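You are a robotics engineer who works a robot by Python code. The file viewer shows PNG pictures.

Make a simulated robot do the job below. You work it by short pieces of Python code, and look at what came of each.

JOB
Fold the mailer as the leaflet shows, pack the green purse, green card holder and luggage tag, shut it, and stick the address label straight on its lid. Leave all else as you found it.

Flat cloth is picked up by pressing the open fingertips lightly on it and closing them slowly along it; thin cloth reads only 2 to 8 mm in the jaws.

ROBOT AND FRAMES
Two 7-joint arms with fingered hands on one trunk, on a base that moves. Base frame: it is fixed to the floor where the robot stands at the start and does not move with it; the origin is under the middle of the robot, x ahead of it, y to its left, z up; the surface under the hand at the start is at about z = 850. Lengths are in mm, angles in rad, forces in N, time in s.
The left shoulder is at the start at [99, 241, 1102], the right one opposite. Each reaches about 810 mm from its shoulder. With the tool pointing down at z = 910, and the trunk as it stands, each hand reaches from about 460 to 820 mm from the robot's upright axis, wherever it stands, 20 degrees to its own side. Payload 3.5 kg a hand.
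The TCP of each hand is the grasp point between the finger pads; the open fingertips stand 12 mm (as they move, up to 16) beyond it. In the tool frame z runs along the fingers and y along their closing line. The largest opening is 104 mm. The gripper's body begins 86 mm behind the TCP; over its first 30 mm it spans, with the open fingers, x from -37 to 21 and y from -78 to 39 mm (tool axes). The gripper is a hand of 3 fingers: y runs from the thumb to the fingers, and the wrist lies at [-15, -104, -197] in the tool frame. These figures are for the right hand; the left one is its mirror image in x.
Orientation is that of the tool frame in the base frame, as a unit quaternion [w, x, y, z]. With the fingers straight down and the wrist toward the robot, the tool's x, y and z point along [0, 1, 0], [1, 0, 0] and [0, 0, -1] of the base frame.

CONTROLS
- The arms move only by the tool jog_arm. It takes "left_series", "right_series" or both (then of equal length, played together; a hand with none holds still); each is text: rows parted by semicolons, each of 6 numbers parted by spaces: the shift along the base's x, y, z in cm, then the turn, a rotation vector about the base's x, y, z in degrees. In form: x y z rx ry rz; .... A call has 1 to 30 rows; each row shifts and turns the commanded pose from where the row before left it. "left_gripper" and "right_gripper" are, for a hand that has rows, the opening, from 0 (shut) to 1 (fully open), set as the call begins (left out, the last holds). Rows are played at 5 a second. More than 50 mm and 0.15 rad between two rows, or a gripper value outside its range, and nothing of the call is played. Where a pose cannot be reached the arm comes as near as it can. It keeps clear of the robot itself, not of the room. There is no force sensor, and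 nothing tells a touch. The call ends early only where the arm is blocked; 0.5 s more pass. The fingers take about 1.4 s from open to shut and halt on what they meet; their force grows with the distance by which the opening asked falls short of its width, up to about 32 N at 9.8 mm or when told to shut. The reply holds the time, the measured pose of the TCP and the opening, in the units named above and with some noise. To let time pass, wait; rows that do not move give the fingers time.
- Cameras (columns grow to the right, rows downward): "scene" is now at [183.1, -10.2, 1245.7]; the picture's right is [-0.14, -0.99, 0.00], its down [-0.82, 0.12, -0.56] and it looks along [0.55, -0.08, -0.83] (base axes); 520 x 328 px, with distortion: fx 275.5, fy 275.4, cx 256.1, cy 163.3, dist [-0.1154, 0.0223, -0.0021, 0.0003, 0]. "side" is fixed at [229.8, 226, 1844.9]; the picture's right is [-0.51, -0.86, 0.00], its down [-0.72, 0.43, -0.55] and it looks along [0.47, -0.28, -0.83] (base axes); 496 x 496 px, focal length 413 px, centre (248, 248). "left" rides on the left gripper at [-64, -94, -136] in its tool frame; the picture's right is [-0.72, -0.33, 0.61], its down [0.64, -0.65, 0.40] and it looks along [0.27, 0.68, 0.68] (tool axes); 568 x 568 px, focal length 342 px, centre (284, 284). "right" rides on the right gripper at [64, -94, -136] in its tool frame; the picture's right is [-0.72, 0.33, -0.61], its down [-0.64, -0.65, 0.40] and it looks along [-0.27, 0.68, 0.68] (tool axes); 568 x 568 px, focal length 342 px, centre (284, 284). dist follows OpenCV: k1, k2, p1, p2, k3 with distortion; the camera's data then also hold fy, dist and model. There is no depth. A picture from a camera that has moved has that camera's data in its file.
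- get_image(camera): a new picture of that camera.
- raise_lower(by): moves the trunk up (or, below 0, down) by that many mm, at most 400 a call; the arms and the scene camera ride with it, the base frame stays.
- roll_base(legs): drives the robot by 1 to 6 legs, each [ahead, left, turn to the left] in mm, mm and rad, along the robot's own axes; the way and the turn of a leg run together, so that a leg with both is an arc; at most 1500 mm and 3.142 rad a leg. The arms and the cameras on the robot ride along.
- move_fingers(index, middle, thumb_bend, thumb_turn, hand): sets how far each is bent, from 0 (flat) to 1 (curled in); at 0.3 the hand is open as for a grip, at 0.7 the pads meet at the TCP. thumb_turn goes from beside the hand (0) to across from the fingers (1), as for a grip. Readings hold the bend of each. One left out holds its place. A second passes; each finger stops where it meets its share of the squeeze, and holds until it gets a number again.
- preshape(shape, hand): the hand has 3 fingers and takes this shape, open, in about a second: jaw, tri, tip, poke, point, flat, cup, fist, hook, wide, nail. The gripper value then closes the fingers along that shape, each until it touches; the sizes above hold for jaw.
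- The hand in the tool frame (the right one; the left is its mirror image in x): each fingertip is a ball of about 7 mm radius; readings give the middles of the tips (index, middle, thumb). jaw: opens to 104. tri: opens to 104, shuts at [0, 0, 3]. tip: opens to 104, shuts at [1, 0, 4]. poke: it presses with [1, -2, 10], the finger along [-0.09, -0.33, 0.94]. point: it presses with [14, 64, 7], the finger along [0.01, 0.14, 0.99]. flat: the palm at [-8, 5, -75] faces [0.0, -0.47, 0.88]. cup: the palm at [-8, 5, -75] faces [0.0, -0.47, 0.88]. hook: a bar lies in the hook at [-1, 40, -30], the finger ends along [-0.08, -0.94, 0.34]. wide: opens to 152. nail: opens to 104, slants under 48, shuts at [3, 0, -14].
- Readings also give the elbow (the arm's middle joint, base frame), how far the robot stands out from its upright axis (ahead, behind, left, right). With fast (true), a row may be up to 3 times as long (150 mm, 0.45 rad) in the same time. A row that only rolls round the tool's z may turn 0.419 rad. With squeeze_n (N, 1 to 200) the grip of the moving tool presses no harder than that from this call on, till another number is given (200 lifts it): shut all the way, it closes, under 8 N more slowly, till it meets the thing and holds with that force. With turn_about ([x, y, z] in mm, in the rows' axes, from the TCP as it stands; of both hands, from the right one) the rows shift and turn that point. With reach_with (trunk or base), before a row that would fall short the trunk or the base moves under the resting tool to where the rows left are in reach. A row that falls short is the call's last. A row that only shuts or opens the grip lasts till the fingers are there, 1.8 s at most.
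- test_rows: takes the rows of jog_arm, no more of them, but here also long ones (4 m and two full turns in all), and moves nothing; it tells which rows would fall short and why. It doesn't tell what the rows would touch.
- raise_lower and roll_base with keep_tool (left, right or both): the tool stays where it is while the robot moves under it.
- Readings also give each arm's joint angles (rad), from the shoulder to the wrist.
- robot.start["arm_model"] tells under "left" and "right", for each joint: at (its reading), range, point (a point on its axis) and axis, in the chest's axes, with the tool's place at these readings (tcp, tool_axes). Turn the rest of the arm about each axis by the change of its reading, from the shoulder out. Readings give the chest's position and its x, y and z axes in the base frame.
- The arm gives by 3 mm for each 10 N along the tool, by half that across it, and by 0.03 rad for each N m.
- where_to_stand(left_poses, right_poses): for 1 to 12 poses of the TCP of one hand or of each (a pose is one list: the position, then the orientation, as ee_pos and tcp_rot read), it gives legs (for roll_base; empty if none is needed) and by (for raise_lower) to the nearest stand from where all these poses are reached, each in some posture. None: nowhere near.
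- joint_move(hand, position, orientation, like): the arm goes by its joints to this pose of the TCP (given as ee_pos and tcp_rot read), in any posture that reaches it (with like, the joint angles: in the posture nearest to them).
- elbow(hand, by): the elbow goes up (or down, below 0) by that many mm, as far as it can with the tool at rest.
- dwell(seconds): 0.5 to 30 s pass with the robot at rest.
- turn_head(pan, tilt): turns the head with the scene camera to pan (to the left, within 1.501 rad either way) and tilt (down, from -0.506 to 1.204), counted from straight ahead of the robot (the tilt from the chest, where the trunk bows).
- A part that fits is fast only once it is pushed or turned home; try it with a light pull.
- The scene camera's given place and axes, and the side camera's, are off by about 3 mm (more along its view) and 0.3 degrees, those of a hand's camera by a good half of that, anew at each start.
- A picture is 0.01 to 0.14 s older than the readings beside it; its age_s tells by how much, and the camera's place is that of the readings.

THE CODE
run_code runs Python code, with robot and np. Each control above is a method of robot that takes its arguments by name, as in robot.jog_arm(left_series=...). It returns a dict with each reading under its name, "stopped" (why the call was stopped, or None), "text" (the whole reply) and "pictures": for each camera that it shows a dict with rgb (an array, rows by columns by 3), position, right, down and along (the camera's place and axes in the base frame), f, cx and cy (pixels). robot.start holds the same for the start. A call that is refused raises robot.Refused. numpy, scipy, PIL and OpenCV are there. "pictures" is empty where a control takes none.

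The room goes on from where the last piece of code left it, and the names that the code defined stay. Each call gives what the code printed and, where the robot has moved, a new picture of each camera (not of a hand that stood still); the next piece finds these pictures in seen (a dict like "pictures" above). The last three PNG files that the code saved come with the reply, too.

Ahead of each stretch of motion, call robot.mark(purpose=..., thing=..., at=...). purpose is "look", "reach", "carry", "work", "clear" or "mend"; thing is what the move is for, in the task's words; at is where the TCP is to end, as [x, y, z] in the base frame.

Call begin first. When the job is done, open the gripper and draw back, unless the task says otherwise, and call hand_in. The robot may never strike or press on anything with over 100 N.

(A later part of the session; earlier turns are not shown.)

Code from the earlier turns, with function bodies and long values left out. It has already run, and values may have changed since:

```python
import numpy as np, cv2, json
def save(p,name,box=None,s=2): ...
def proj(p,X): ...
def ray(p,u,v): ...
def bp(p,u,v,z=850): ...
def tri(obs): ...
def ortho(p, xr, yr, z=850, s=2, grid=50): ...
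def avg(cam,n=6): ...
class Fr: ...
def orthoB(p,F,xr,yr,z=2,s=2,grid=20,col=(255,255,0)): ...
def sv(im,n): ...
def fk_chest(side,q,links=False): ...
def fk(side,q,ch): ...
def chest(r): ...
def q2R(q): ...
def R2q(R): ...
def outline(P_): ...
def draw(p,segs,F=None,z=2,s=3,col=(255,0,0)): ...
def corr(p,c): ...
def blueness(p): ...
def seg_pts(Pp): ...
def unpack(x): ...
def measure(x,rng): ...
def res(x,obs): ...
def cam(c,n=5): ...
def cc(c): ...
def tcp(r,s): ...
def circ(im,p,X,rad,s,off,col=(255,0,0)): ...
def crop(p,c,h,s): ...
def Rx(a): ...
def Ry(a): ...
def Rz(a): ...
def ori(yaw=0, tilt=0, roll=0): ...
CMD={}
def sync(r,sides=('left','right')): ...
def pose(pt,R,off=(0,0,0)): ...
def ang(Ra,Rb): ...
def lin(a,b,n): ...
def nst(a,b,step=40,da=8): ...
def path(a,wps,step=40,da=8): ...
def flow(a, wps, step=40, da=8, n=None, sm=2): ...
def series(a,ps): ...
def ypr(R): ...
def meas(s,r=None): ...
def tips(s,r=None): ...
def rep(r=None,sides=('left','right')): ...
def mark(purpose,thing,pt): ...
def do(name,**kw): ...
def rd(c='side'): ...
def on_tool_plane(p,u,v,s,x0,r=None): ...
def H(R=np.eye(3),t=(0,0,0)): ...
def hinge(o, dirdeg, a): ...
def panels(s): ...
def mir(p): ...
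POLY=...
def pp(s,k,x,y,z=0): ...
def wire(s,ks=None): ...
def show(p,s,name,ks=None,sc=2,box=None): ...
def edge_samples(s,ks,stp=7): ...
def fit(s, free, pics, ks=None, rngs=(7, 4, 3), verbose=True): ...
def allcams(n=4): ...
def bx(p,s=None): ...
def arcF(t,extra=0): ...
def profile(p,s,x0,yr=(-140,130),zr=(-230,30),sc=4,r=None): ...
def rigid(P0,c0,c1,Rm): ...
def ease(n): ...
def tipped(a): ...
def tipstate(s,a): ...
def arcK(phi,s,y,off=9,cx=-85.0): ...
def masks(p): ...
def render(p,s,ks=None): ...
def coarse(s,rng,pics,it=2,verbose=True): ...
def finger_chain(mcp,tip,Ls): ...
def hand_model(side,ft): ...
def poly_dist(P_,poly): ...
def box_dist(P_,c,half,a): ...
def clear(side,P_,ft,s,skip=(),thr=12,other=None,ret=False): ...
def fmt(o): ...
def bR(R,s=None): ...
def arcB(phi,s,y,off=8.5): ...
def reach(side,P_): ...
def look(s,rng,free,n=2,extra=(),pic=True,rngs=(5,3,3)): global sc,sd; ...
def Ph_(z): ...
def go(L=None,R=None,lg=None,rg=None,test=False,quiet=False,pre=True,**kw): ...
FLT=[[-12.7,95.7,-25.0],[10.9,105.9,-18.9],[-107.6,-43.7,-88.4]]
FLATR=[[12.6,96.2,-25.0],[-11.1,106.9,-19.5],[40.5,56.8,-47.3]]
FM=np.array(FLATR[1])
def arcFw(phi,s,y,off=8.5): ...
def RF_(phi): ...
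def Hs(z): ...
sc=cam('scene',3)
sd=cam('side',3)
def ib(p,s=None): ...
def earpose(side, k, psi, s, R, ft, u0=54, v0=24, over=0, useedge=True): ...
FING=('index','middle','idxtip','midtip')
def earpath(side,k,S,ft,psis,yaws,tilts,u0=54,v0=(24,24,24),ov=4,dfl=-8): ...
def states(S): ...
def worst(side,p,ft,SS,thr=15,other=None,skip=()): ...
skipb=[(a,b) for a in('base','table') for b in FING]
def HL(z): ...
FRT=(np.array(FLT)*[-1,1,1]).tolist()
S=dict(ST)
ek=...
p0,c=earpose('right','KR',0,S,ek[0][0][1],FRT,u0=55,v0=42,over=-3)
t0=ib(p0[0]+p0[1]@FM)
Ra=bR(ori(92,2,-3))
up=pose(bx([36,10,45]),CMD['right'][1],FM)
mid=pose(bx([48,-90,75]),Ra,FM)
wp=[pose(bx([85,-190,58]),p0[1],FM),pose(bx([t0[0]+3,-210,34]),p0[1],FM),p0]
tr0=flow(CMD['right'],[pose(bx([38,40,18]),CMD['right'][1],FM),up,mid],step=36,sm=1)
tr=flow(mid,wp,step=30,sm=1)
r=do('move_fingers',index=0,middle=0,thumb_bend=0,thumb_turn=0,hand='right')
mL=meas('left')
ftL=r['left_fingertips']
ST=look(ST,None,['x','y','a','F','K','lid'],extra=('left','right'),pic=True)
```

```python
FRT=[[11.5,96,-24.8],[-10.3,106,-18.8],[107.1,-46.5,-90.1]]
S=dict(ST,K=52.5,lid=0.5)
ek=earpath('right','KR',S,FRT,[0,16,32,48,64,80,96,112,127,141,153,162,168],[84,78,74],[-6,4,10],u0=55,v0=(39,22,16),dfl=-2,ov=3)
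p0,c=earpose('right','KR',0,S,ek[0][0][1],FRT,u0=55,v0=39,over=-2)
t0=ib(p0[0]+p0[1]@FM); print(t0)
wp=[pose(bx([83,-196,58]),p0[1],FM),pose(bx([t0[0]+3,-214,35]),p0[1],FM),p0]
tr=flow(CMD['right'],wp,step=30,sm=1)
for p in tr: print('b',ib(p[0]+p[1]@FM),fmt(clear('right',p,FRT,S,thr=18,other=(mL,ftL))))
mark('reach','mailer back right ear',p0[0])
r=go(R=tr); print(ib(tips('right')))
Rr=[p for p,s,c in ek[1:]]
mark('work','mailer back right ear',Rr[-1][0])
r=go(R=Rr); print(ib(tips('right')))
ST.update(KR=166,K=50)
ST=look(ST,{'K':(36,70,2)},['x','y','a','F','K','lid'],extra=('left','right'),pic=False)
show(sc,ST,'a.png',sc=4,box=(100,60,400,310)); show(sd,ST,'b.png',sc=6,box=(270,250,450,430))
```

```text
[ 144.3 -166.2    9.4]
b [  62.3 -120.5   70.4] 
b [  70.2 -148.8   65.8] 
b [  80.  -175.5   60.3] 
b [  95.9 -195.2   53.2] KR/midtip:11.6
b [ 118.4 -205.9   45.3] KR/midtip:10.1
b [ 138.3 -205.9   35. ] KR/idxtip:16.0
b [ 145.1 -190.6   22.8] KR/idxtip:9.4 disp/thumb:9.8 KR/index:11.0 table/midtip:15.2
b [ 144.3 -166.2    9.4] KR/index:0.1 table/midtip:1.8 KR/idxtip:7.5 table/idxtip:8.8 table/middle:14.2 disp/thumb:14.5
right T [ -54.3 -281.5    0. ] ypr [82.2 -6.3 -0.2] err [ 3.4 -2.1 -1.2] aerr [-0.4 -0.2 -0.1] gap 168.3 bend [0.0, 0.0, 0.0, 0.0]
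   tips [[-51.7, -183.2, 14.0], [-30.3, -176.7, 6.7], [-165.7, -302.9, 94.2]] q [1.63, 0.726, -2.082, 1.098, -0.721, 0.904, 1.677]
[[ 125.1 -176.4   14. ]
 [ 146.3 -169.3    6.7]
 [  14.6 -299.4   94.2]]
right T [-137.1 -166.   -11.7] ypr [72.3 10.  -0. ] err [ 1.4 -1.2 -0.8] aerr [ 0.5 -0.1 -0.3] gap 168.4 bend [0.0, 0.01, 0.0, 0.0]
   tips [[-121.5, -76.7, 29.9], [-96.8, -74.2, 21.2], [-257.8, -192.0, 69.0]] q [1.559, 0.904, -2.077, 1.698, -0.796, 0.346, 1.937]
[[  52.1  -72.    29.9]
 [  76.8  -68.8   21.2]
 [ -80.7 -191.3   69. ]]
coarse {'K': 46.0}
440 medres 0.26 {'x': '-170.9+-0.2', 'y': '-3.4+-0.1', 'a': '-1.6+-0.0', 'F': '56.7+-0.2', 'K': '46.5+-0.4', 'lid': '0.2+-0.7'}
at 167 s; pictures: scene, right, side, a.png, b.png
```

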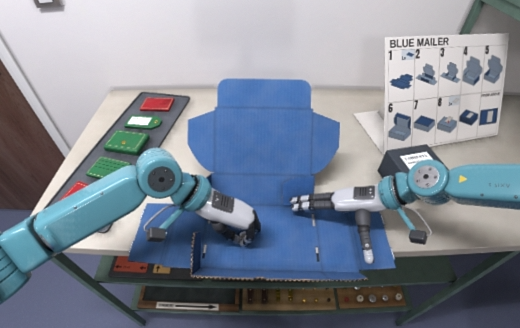

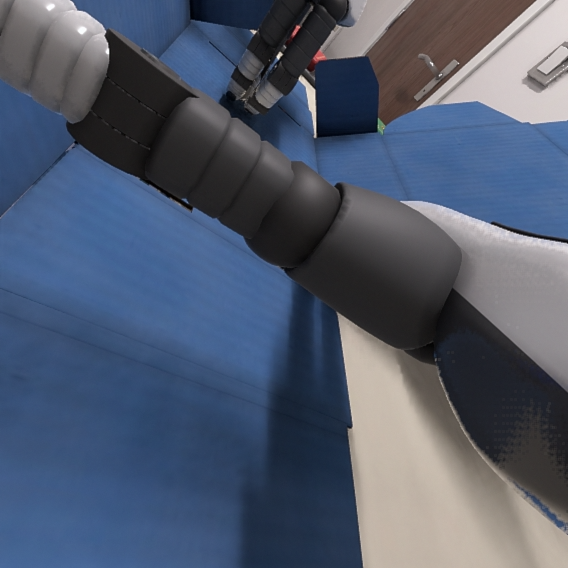

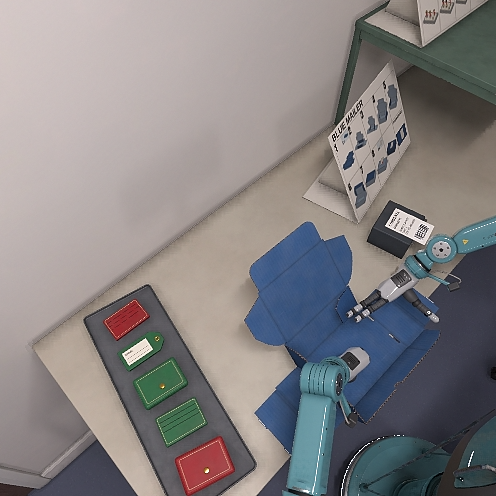

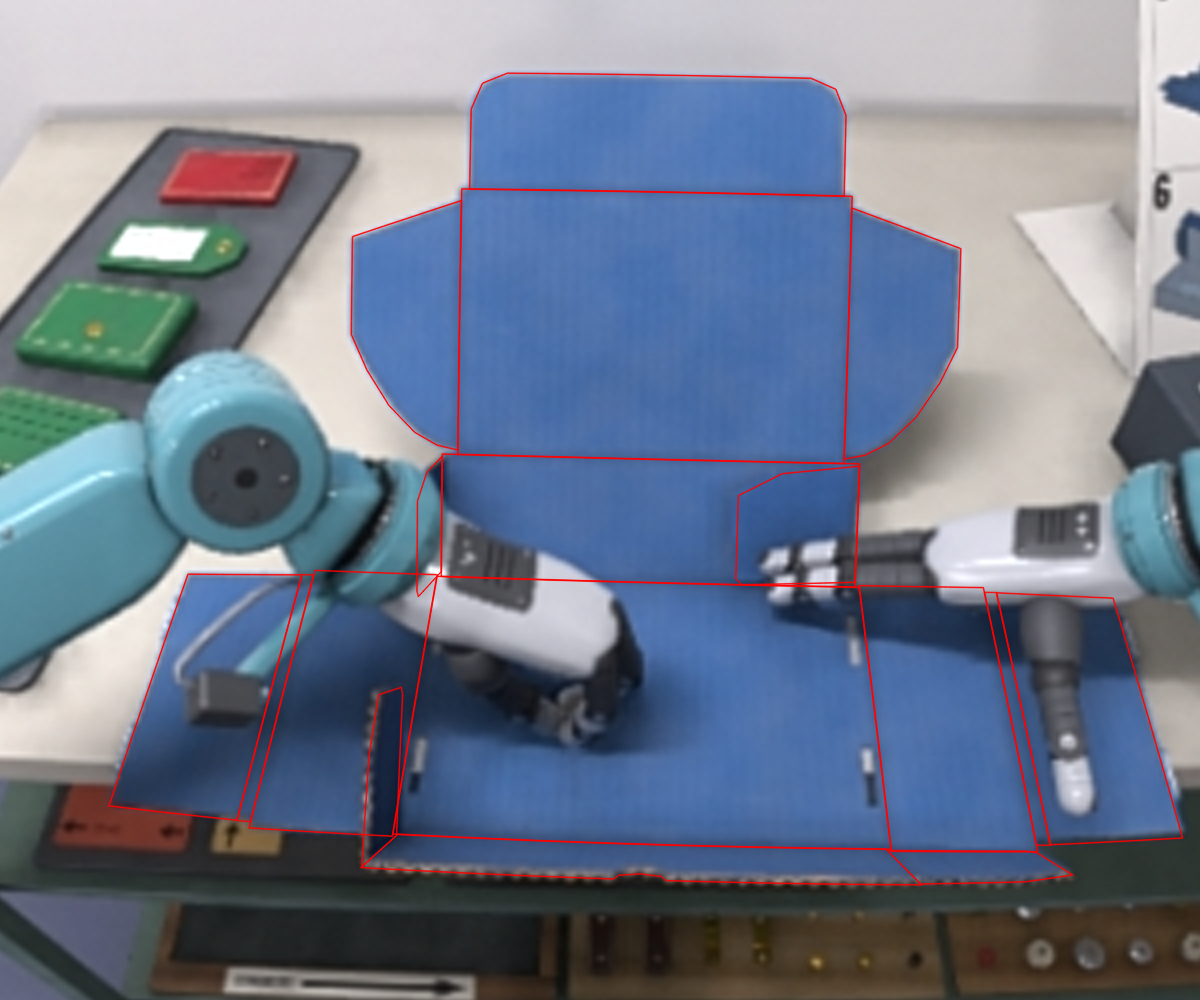

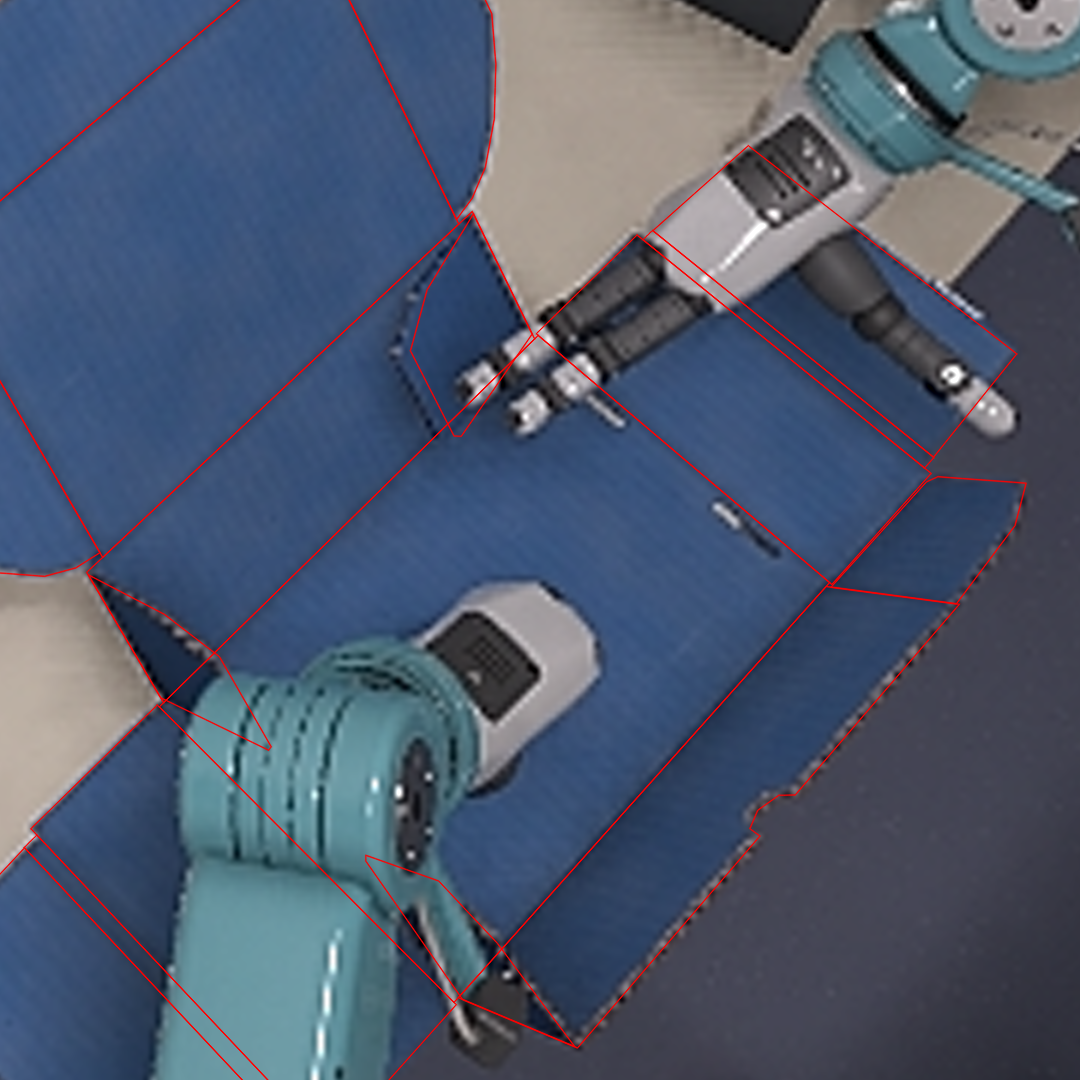

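```python
S=dict(ST,KR=90,K=47,F=57)
back=[p for p,s,c in earpath('right','KR',S,FRT,[155,138,120,102,85],[84,78,74],[-6,6,10],u0=55,v0=(39,22,16),dfl=0,ov=0)]
ef=earpath('right','FR',S,FRT,[0,18,36,54,72,90,107,123,138,150,159,164],[70,76,82],[15,14,13],u0=56,v0=(24,18,14),dfl=0,ov=2)
p0,c=earpose('right','FR',0,S,ef[0][0][1],FRT,u0=56,v0=24,over=-5)
t0=ib(p0[0]+p0[1]@FM); print(t0)
Rm=bR(ori(74,12))
wp=[pose(bx([35,-160,50]),Rm,FM),pose(bx([-50,-208,36]),Rm,FM),pose(bx([t0[0]-8,-210,22]),p0[1],FM),p0]
tr=flow(back[-1],wp,step=30,sm=1)
for p in back[-1:]+tr: print('b',ib(p[0]+p[1]@FM),fmt(clear('right',p,FRT,S,thr=18,other=(mL,ftL))))
for p,s,c in ef: print(s['FR'],ib(p[0]+p[1]@FM),c,fmt(clear('right',p,FRT,s,thr=14,other=(mL,ftL),skip=[('FR',n) for n in FING])))
print(reach('right',back+tr+[p for p,s,c in ef[1:]]))
```

```text
[ -98.7 -173.8   13.7]
b [  62.8 -129.9   53.5] KR/midtip:4.1 KR/idxtip:10.0
b [  45.4 -148.2   52. ] 
b [  25.5 -164.9   49.4] 
b [   2.4 -178.4   44.6] 
b [ -21.2 -191.7   40.7] 
b [ -45.3 -202.2   36. ] 
b [ -68.6 -207.8   31.2] FR/idxtip:14.4
b [ -89.1 -207.    25.8] FR/midtip:9.3
b [ -99.6 -196.1   20. ] FR/midtip:4.1 FR/middle:16.0
b [ -98.7 -173.8   13.7] FR/midtip:5.0 FR/middle:5.1 oR/midtip:16.8
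0 [ -94.5 -173.8   16.4] [ 55.7 -22.2  -8. ] 
18 [ -78.5 -174.    25.3] [ 56.3 -21.1  -8. ] 
36 [ -62.7 -168.6   33.2] [ 57.  -19.7  -8. ] 
54 [ -48.7 -158.2   39.6] [ 58.  -17.9  -8. ] 
72 [ -37.8 -143.4   44.3] [ 59.8 -15.5  -8. ] 
90 [ -30.2 -125.    46.5] [ 62.4 -12.4  -8. ] 
107 [ -27.  -105.4   45.1] [65.2 -9.5 -8. ] 
123 [-27.  -90.4  41.8] [ 48.9 -22.5  -8. ] 
138 [-30.5 -77.2  36.7] [ 51.3 -20.1  -8. ] 
150 [-35.8 -68.1  31.4] [ 52.8 -18.5  -8. ] 
159 [-41.1 -62.6  26.9] [ 53.6 -17.6  -8. ] 
164 [-44.4 -60.   24.1] [ 54.  -17.1  -8. ] F/idxtip:12.8
every row is in reach
at 167 s; pictures: scene, side
```

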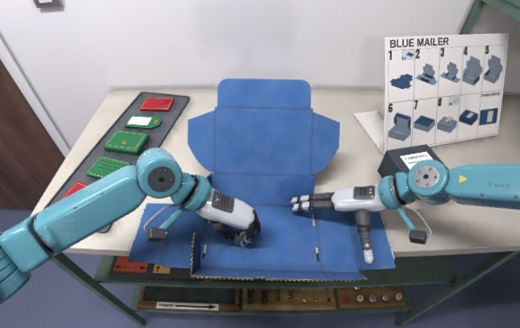

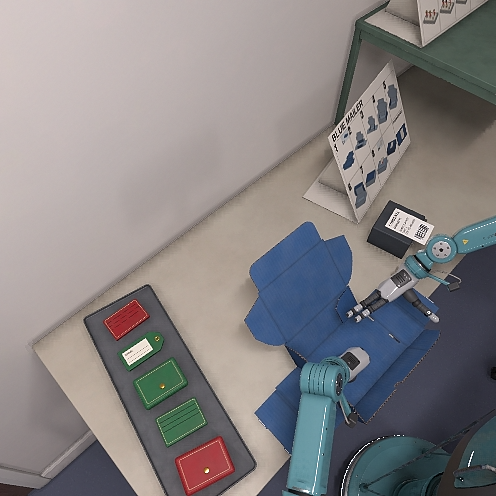

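```python
wp=[pose(bx([35,-160,50]),Rm,FM),pose(bx([-50,-210,38]),Rm,FM),pose(bx([t0[0]-11,-213,24]),p0[1],FM),(p0[0]+[-1,0,2],p0[1])]
tr=flow(back[-1],wp,step=30,sm=1)
mark('reach','mailer front right ear',p0[0])
r=go(R=back+tr)
e=tips('right')[1]-(CMD['right'][0]+CMD['right'][1]@np.array(FRT[1])); print('tip err',e)
ef=earpath('right','FR',S,FRT,[18,36,54,72,90,107,123,138,150,159,165],[70,76,82],[15,14,13],u0=56,v0=(25,23,15),dfl=0,ov=2)
Rr=[(p[0]-np.clip(e,-4,4),p[1]) for p,s,c in ef]
mark('work','mailer front right ear',Rr[-1][0])
r=go(R=Rr); print(ib(tips('right')))
ST.update(KR=90,K=47,FR=164,F=55)
ST=look(ST,{'K':(36,70,2)},['x','y','a','F','K','lid'],extra=('left','right'),pic=False)
cl=cam('left',1)
show(sc,ST,'a.png',sc=4,box=(100,60,400,310)); show(sd,ST,'b.png',sc=6,box=(270,250,450,430)); show(cl,ST,'c.png',sc=2)
```

```text
right T [-321.7 -262.8  -32.6] ypr [68.5 14.8  0.2] err [ 0.1 -1.1 -1.8] aerr [-0.1  0.2  0.1] gap 168.4 bend [0.0, 0.0, 0.0, 0.0]
   tips [[-301.5, -178.3, 16.5], [-275.7, -176.9, 14.1], [-446.0, -286.9, 42.9]] q [1.29, 1.524, -2.121, 2.107, -0.407, 0.276, 1.117]
tip err [ 0.7 -2.1 -0.6]
right T [-246.2 -156.1  -18.1] ypr [79.5 13.   0.2] err [ 1.6 -0.4 -0.3] aerr [-0.1  0.2 -0.2] gap 168.4 bend [0.0, 0.0, 0.0, 0.0]
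   tips [[-241.4, -68.5, 29.0], [-218.0, -60.7, 25.5], [-363.2, -201.0, 59.6]] q [1.536, 1.072, -2.19, 2.023, -0.899, 0.222, 1.85]
[[ -68.7  -67.    29. ]
 [ -45.5  -58.5   25.5]
 [-186.8 -202.8   59.6]]
coarse {'K': 46.0}
457 medres 0.25 {'x': '-171.0+-0.2', 'y': '-3.5+-0.1', 'a': '-1.5+-0.0', 'F': '55.3+-0.4', 'K': '45.7+-0.4', 'lid': '1.0+-0.6'}
at 173 s; pictures: scene, right, side, a.png, b.png, c.png
```

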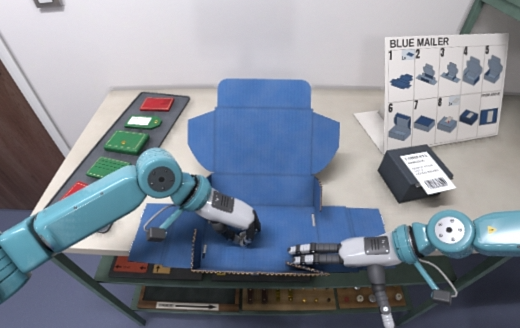

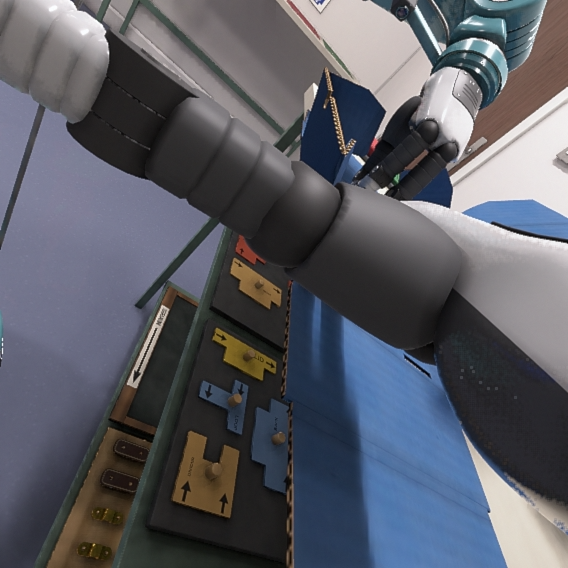

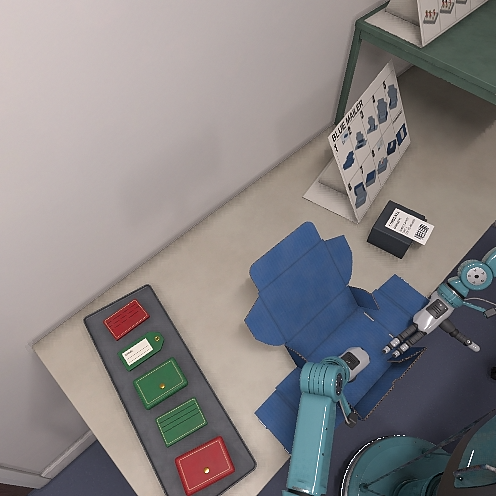

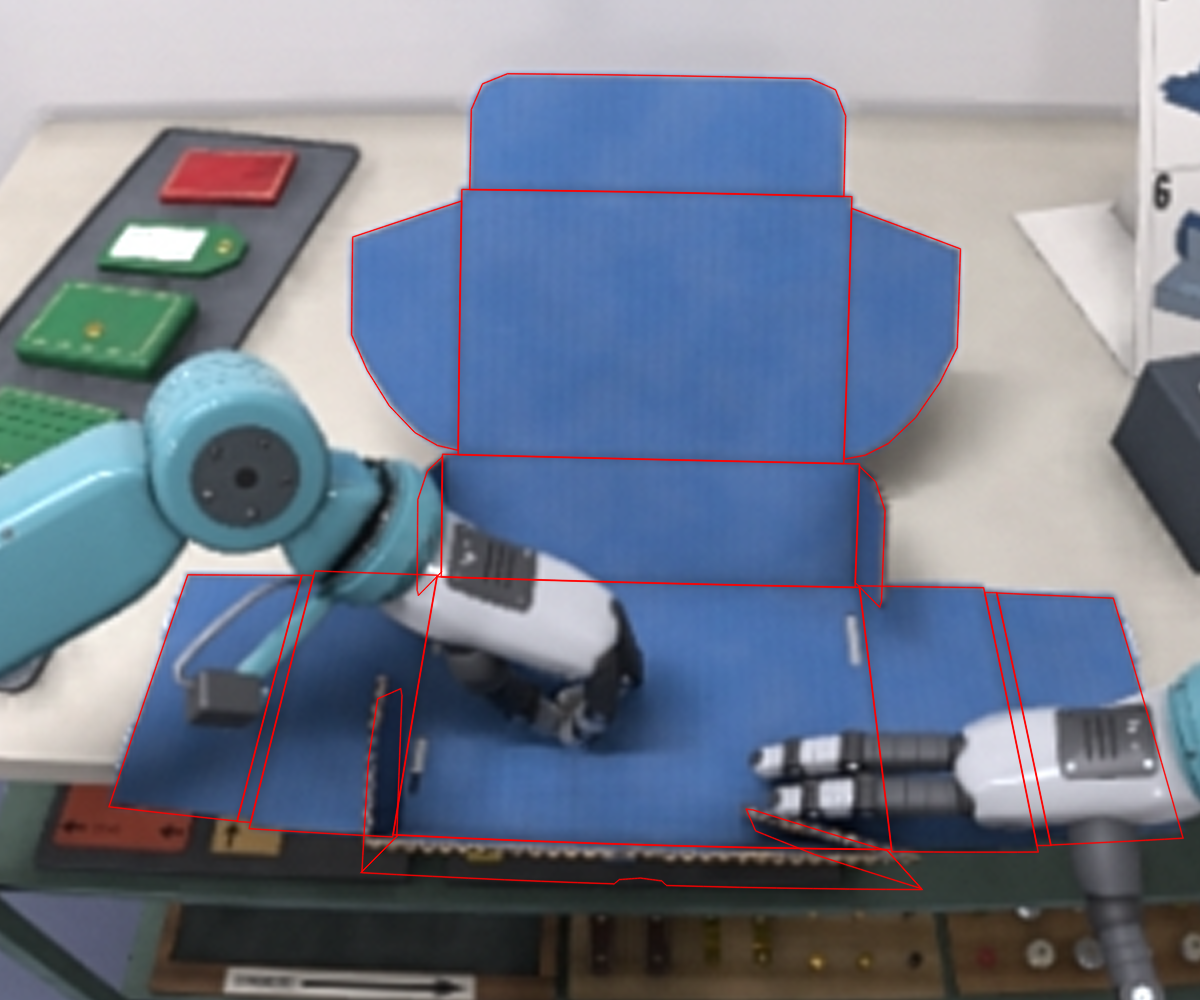

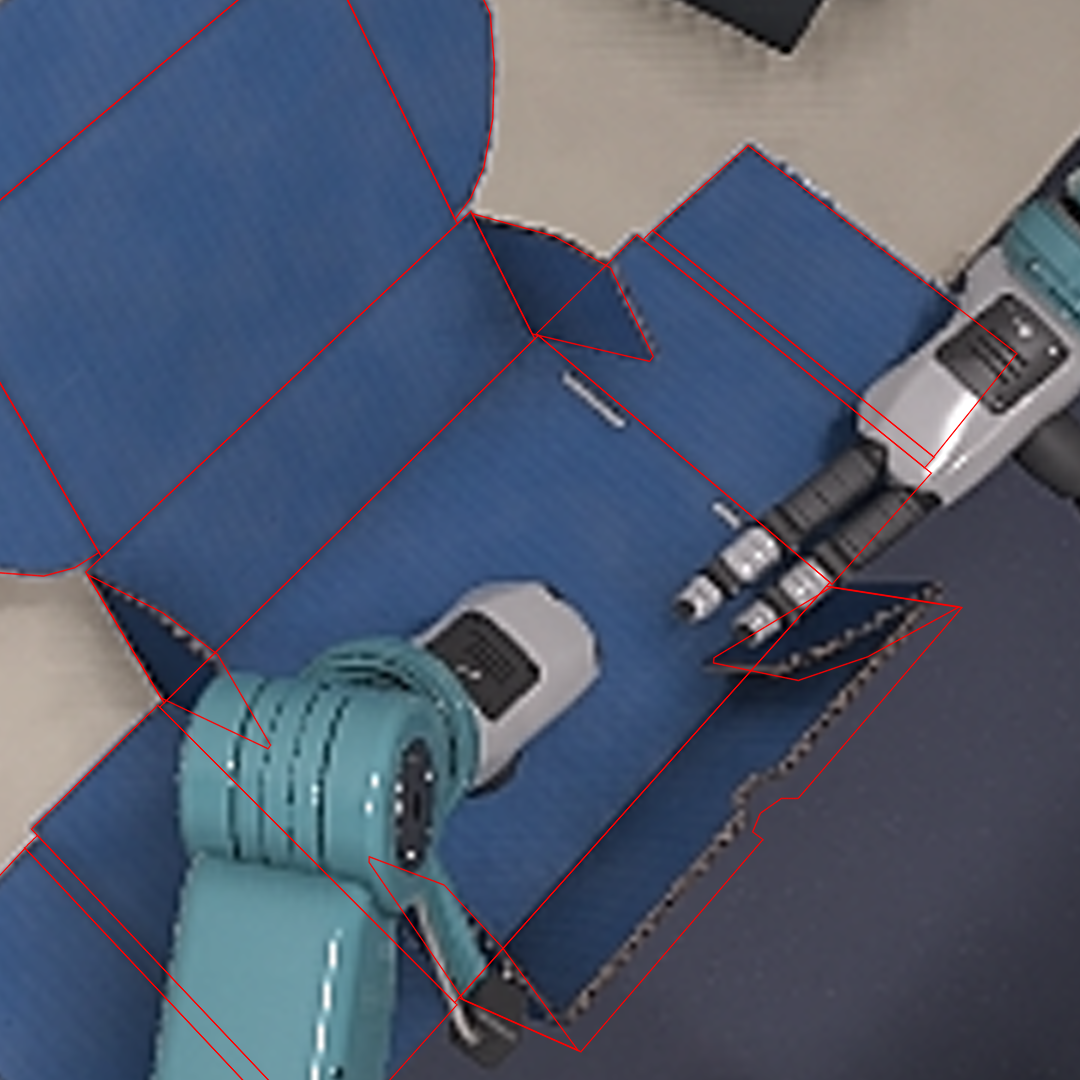

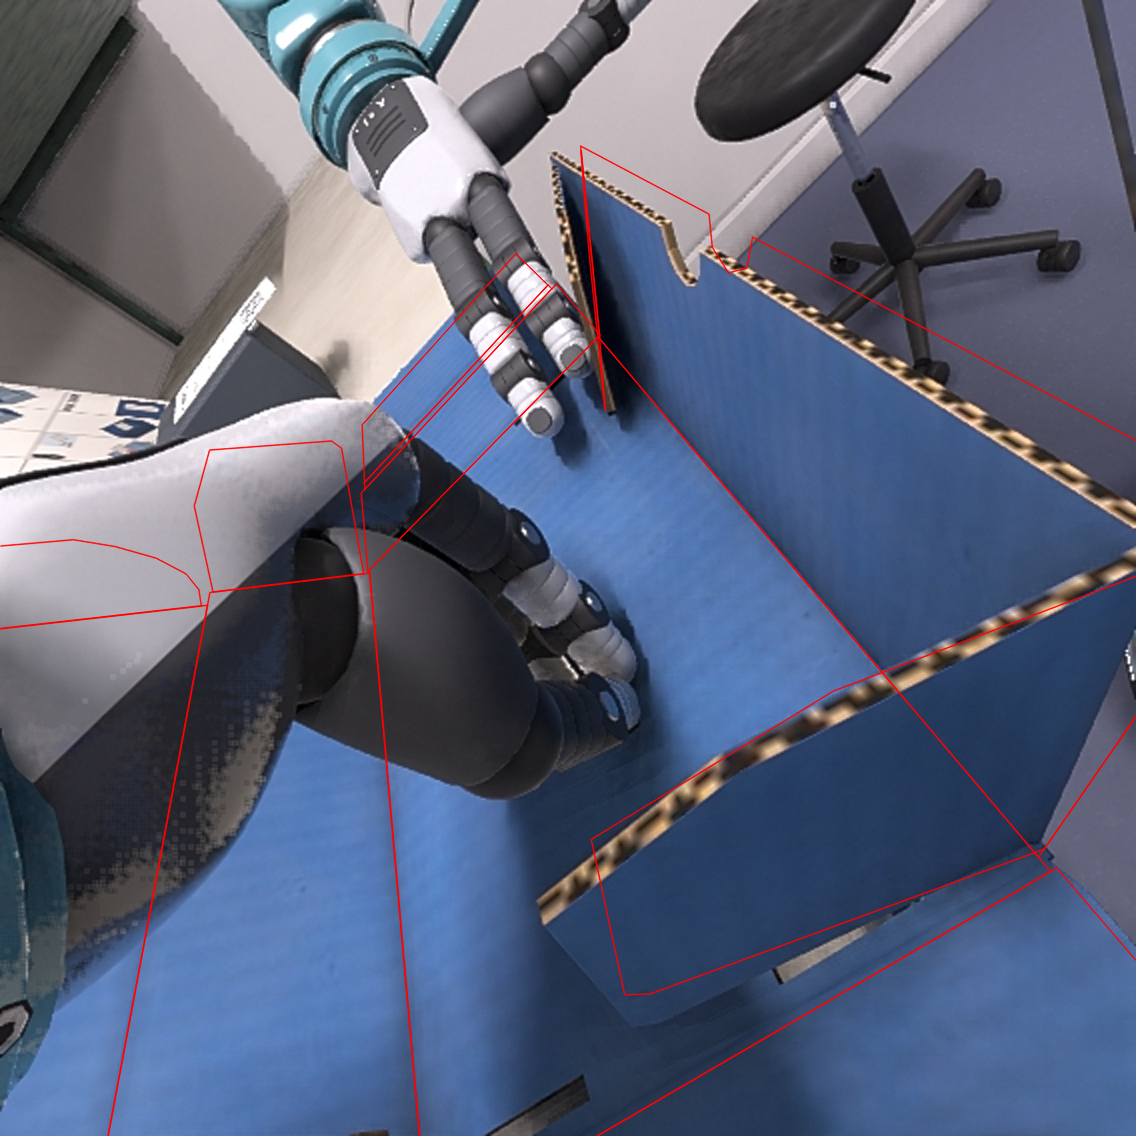

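```python
S=dict(ST,F=66)
back=[(p[0]-np.clip(e,-4,4),p[1]) for p,s,c in earpath('right','FR',S,FRT,[152,136,119,102,86,74],[70,76,82],[15,16,13],u0=56,v0=(30,28,22),dfl=0,ov=0)]
for p in back: print(ib(p[0]+p[1]@FM))
mark('clear','mailer front right ear',back[-1][0])
r=go(R=back)
ST.update(FR=87,F=64)
cl=cam('left',2); cr=cam('right',2)
ST=look(ST,None,['x','y','a','K','lid'],pic=False)
show(sc,ST,'a.png',sc=4,box=(100,60,400,310)); show(sd,ST,'b.png',sc=6,box=(270,250,450,430)); show(cl,ST,'c.png',sc=2)
```

```text
[-34.3 -65.2  35.9]
[-26.6 -77.7  41.7]
[-23.5 -93.2  46.3]
[ -25.  -110.1   49.2]
[ -29.8 -128.3   49.8]
[ -35.3 -140.3   48.2]
right T [-248.7 -233.5    0.7] ypr [73.1 16.  -0. ] err [-0.2 -0.4  0.4] aerr [ 0.1 -0.1 -0.3] gap 168.3 bend [0.0, 0.0, 0.0, 0.0]
   tips [[-234.9, -148.1, 50.5], [-210.9, -144.1, 49.5], [-371.4, -268.9, 74.5]] q [1.374, 1.367, -1.97, 2.009, -0.684, 0.4, 1.55]
397 medres 0.24 {'x': '-171.1+-0.2', 'y': '-3.7+-0.2', 'a': '-1.5+-0.1', 'K': '46.1+-0.7', 'lid': '0.5+-0.9'}
at 175 s; pictures: scene, right, side, a.png, b.png, c.png
```

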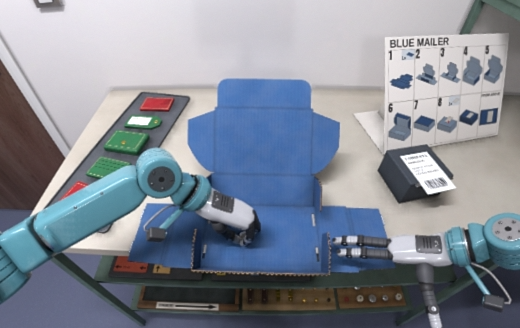

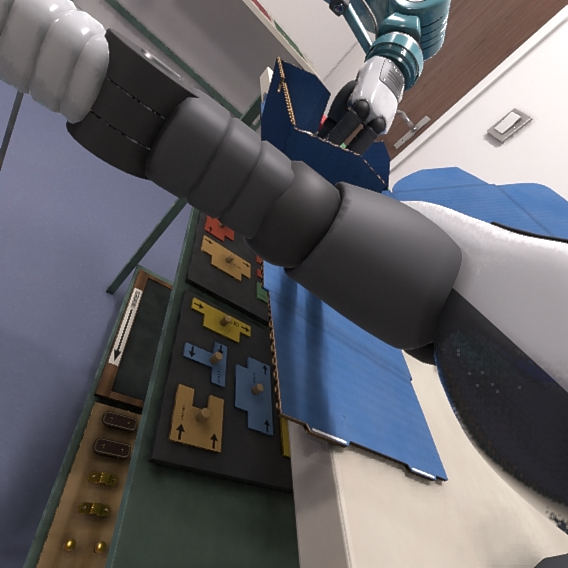

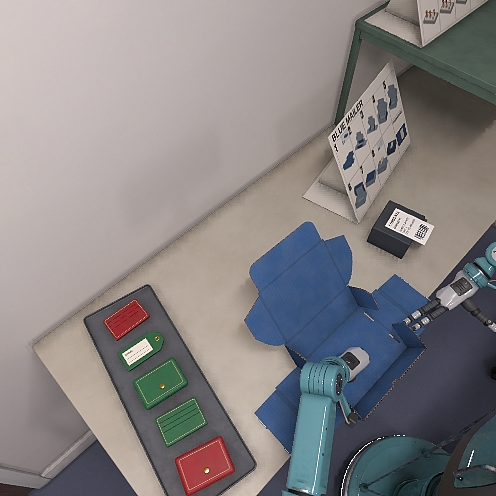

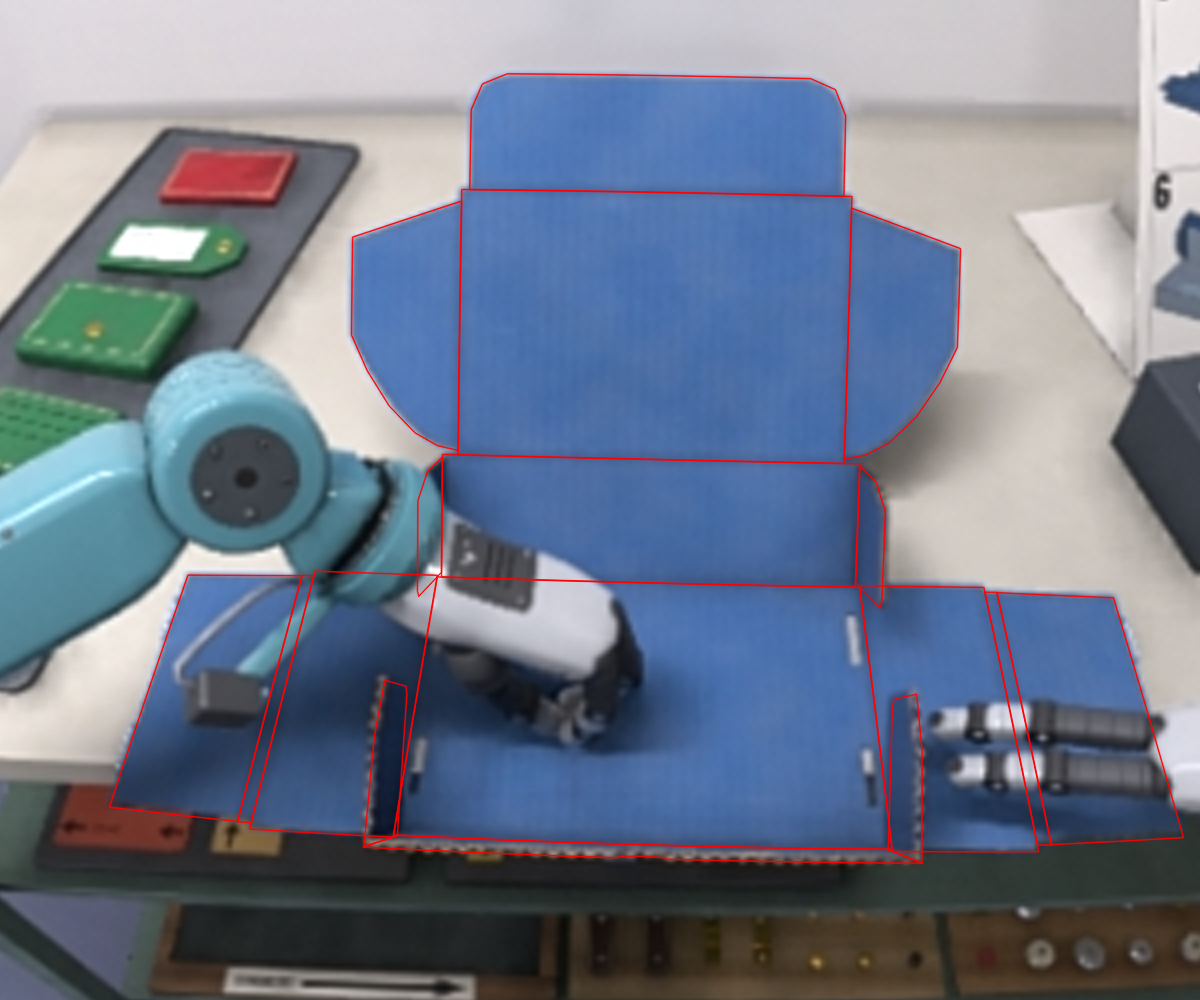

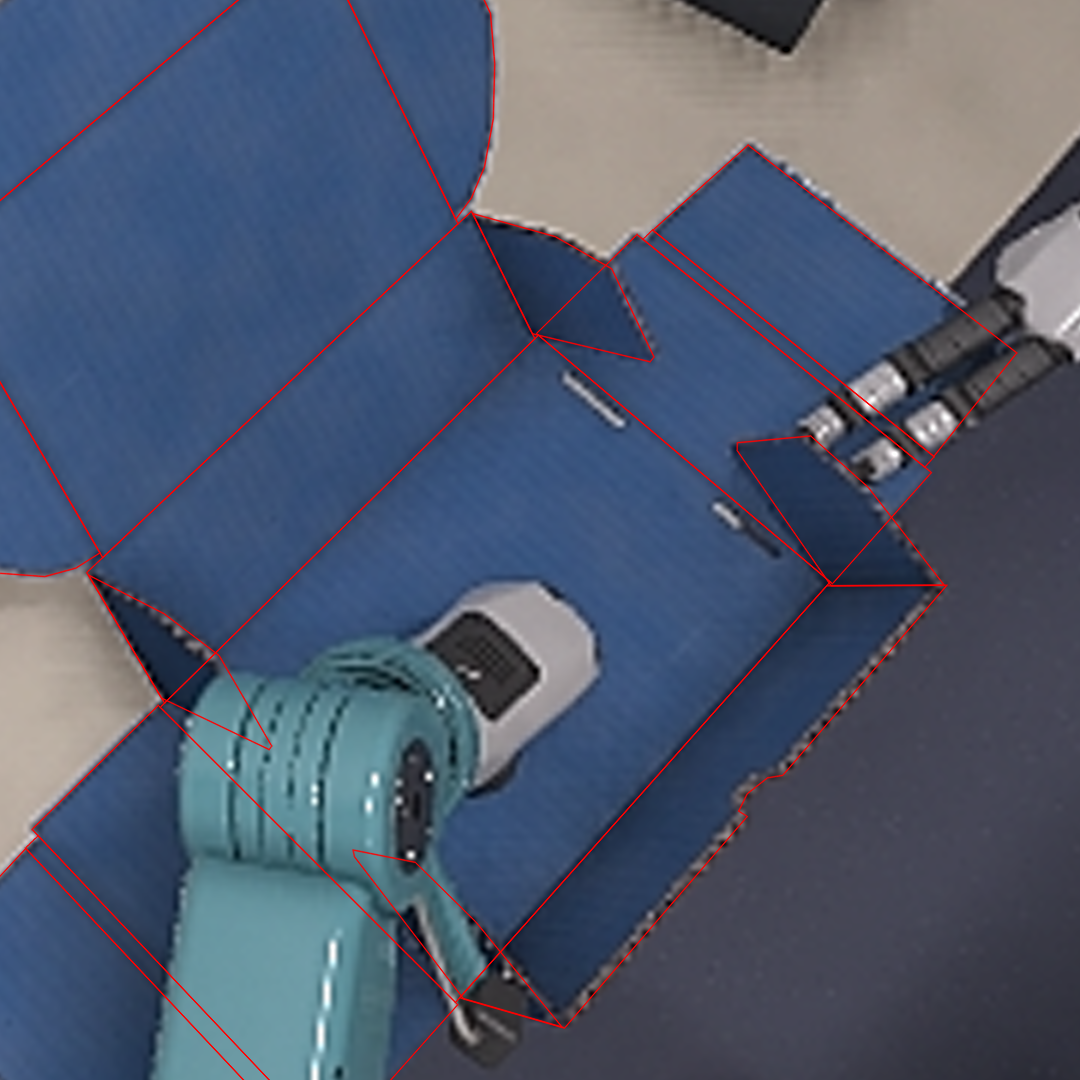

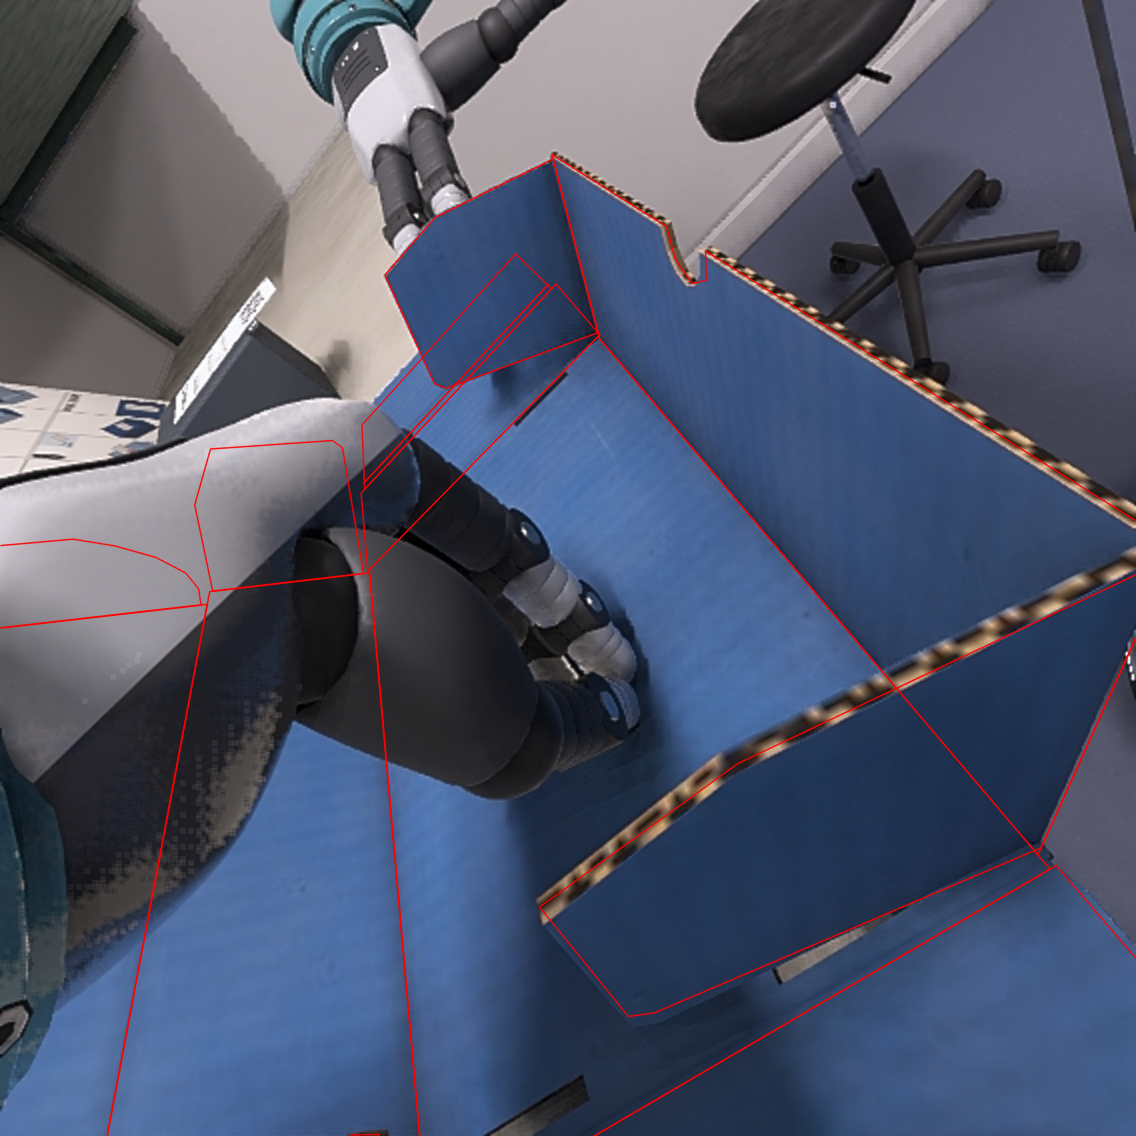

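```python
def nudge(side,k,S,ft,angs,R,u=60,back=22,ov=(0,6)):
    out=[]; wall=k[0]; sg=np.sign(POLY[k][0][1]); v=65.5-(u-46.5)*12/25.2
    fd=R@np.array([0,0.77,0.64]); fd/=np.linalg.norm(fd)
    for a in angs:
        s=dict(S,**{wall:a}); M=panels(s)[k]
        c=(M@np.array([u,sg*v,0,1.]))[:3]; n=M[:3,:3]@np.array([0.43,sg*0.903,0])
        ctr=c+n*8.6-np.array([0,0,np.interp(a,[angs[0],angs[-1]],ov)])
        out.append((pose(ctr+fd*back,R,ft),s))
    return out
S=dict(ST,K=46,lid=0.5)
Rn=bR(ori(80,22))
nd=nudge('right','KR',S,FM,[46,52,58,64,70,76,82,88],Rn,ov=(1,6))
for p,s in nd: print(s['K'],ib(p[0]+p[1]@FM),fmt(clear('right',p,FRT,s,thr=20,other=(mL,ftL))),'| L',fmt(clear('left',mL,ftL,s,thr=20,skip=skipb+[(a,b) for a in('base','table') for b in('thumb','thtip')])))
p0=(nd[0][0][0]+[2,0,7],Rn); t0=ib(p0[0]+Rn@FM)
tr=flow(CMD['right'],[pose(bx([10,-148,95]),bR(ori(76,19)),FM),pose(bx([t0[0]-12,-118,112]),Rn,FM),p0],step=32,sm=1)
for p in tr: print('b',ib(p[0]+p[1]@FM),fmt(clear('right',p,FRT,S,thr=18,other=(mL,ftL))))
print(reach('right',tr+[p for p,s in nd]))
```

```text
46 [ 80.9 -97.9  85.8] KR/middle:-2.2 KR/midtip:-2.2 KR/idxtip:-0.1 KR/index:0.4 | L 
52 [ 71.3 -97.9  84.7] KR/middle:-2.9 KR/midtip:-2.9 KR/idxtip:0.8 KR/index:1.4 | L 
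58 [ 61.7 -97.9  82.5] KR/middle:-3.5 KR/midtip:-3.5 KR/idxtip:1.8 KR/index:2.4 | L 
64 [ 52.4 -97.9  79.4] KR/middle:-4.1 KR/midtip:-4.1 KR/idxtip:2.7 KR/index:3.5 | L 
70 [ 43.3 -97.9  75.2] KR/middle:-4.5 KR/midtip:-4.5 KR/idxtip:3.7 KR/index:4.6 | L 
76 [ 34.7 -97.9  70.2] KR/middle:-4.9 KR/midtip:-4.9 KR/idxtip:4.8 KR/index:5.8 | L 
82 [ 26.6 -97.9  64.3] KR/middle:-5.1 KR/midtip:-5.1 KR/idxtip:5.9 KR/index:7.0 | L 
88 [ 19.  -97.9  57.5] KR/middle:-5.3 KR/midtip:-5.3 KR/idxtip:7.1 KR/index:8.2 FR/index:11.0 FR/idxtip:11.0 | L 
b [ -15.2 -143.5   69. ] FR/midtip:16.9
b [   5.7 -144.5   87.2] 
b [  27.3 -138.7   98.9] 
b [  49.6 -128.2  105.7] KR/midtip:14.8
b [  68.5 -114.9  105.5] KR/midtip:8.2 KR/middle:16.4 KR/idxtip:17.1
b [ 82.9 -97.8  92.8] KR/idxtip:2.8 KR/middle:4.6 KR/midtip:4.6 KR/index:4.7
every row is in reach
at 175 s; pictures: scene, side
```

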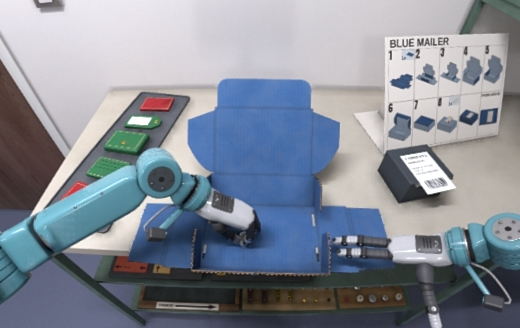

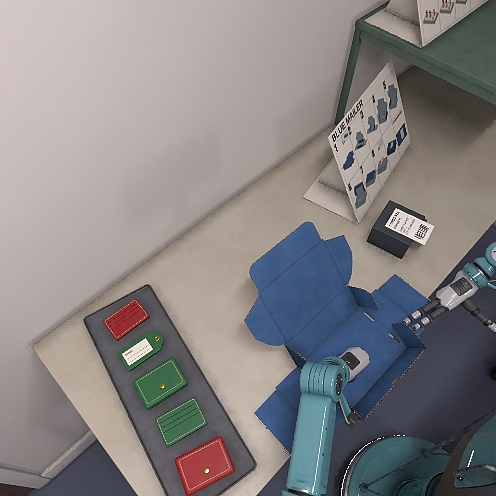

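```python
tr=flow(CMD['right'],[pose(bx([10,-148,98]),bR(ori(76,19)),FM),pose(bx([t0[0]-10,-116,116]),Rn,FM),p0],step=32,sm=1)
mark('reach','mailer back wall',p0[0])
r=go(R=tr,quiet=True); print(ib(tips('right')))
Rr=[p for p,s in nd]
mark('work','mailer back wall',Rr[-1][0])
r=go(R=Rr); print(ib(tips('right')),r['right_fingertips'])
ST.update(K=84)
ST=look(ST,{'K':(44,96,2)},['x','y','a','K','lid'],pic=False)
cl=cam('left',1)
show(sc,ST,'a.png',sc=4,box=(100,40,400,310)); show(sd,ST,'b.png',sc=6,box=(270,250,450,430)); show(cl,ST,'c.png',sc=2)
```

```text
[[  62.9 -106.1   91.1]
 [  86.3  -99.3   91.1]
 [ -58.7 -243.7   99.9]]
right T [-180.3 -191.4   -0.9] ypr [78.4 22.  -0.1] err [ 3.4 -1.6 -0.3] aerr [ 0.  -0.1 -0.1] gap 168.3 bend [0.0, 0.02, 0.0, 0.0]
   tips [[-175.1, -111.0, 56.0], [-150.8, -106.7, 53.5], [-300.8, -245.2, 65.0]] q [1.299, 1.114, -1.827, 1.73, -0.443, 0.543, 1.365]
[[  -1.3 -107.4   56. ]
 [  22.9 -102.4   53.5]
 [-123.4 -244.8   65. ]] [[10.9, 95.3, -22.8], [-12.0, 102.8, -17.1], [107.1, -46.5, -90.1]]
coarse {'K': 68.0}
277 medres 0.29 {'x': '-171.4+-0.3', 'y': '-3.3+-0.2', 'a': '-1.6+-0.1', 'K': '68.2+-0.6', 'lid': '0.1+-0.8'}
at 180 s; pictures: scene, right, side, a.png, b.png, c.png
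```

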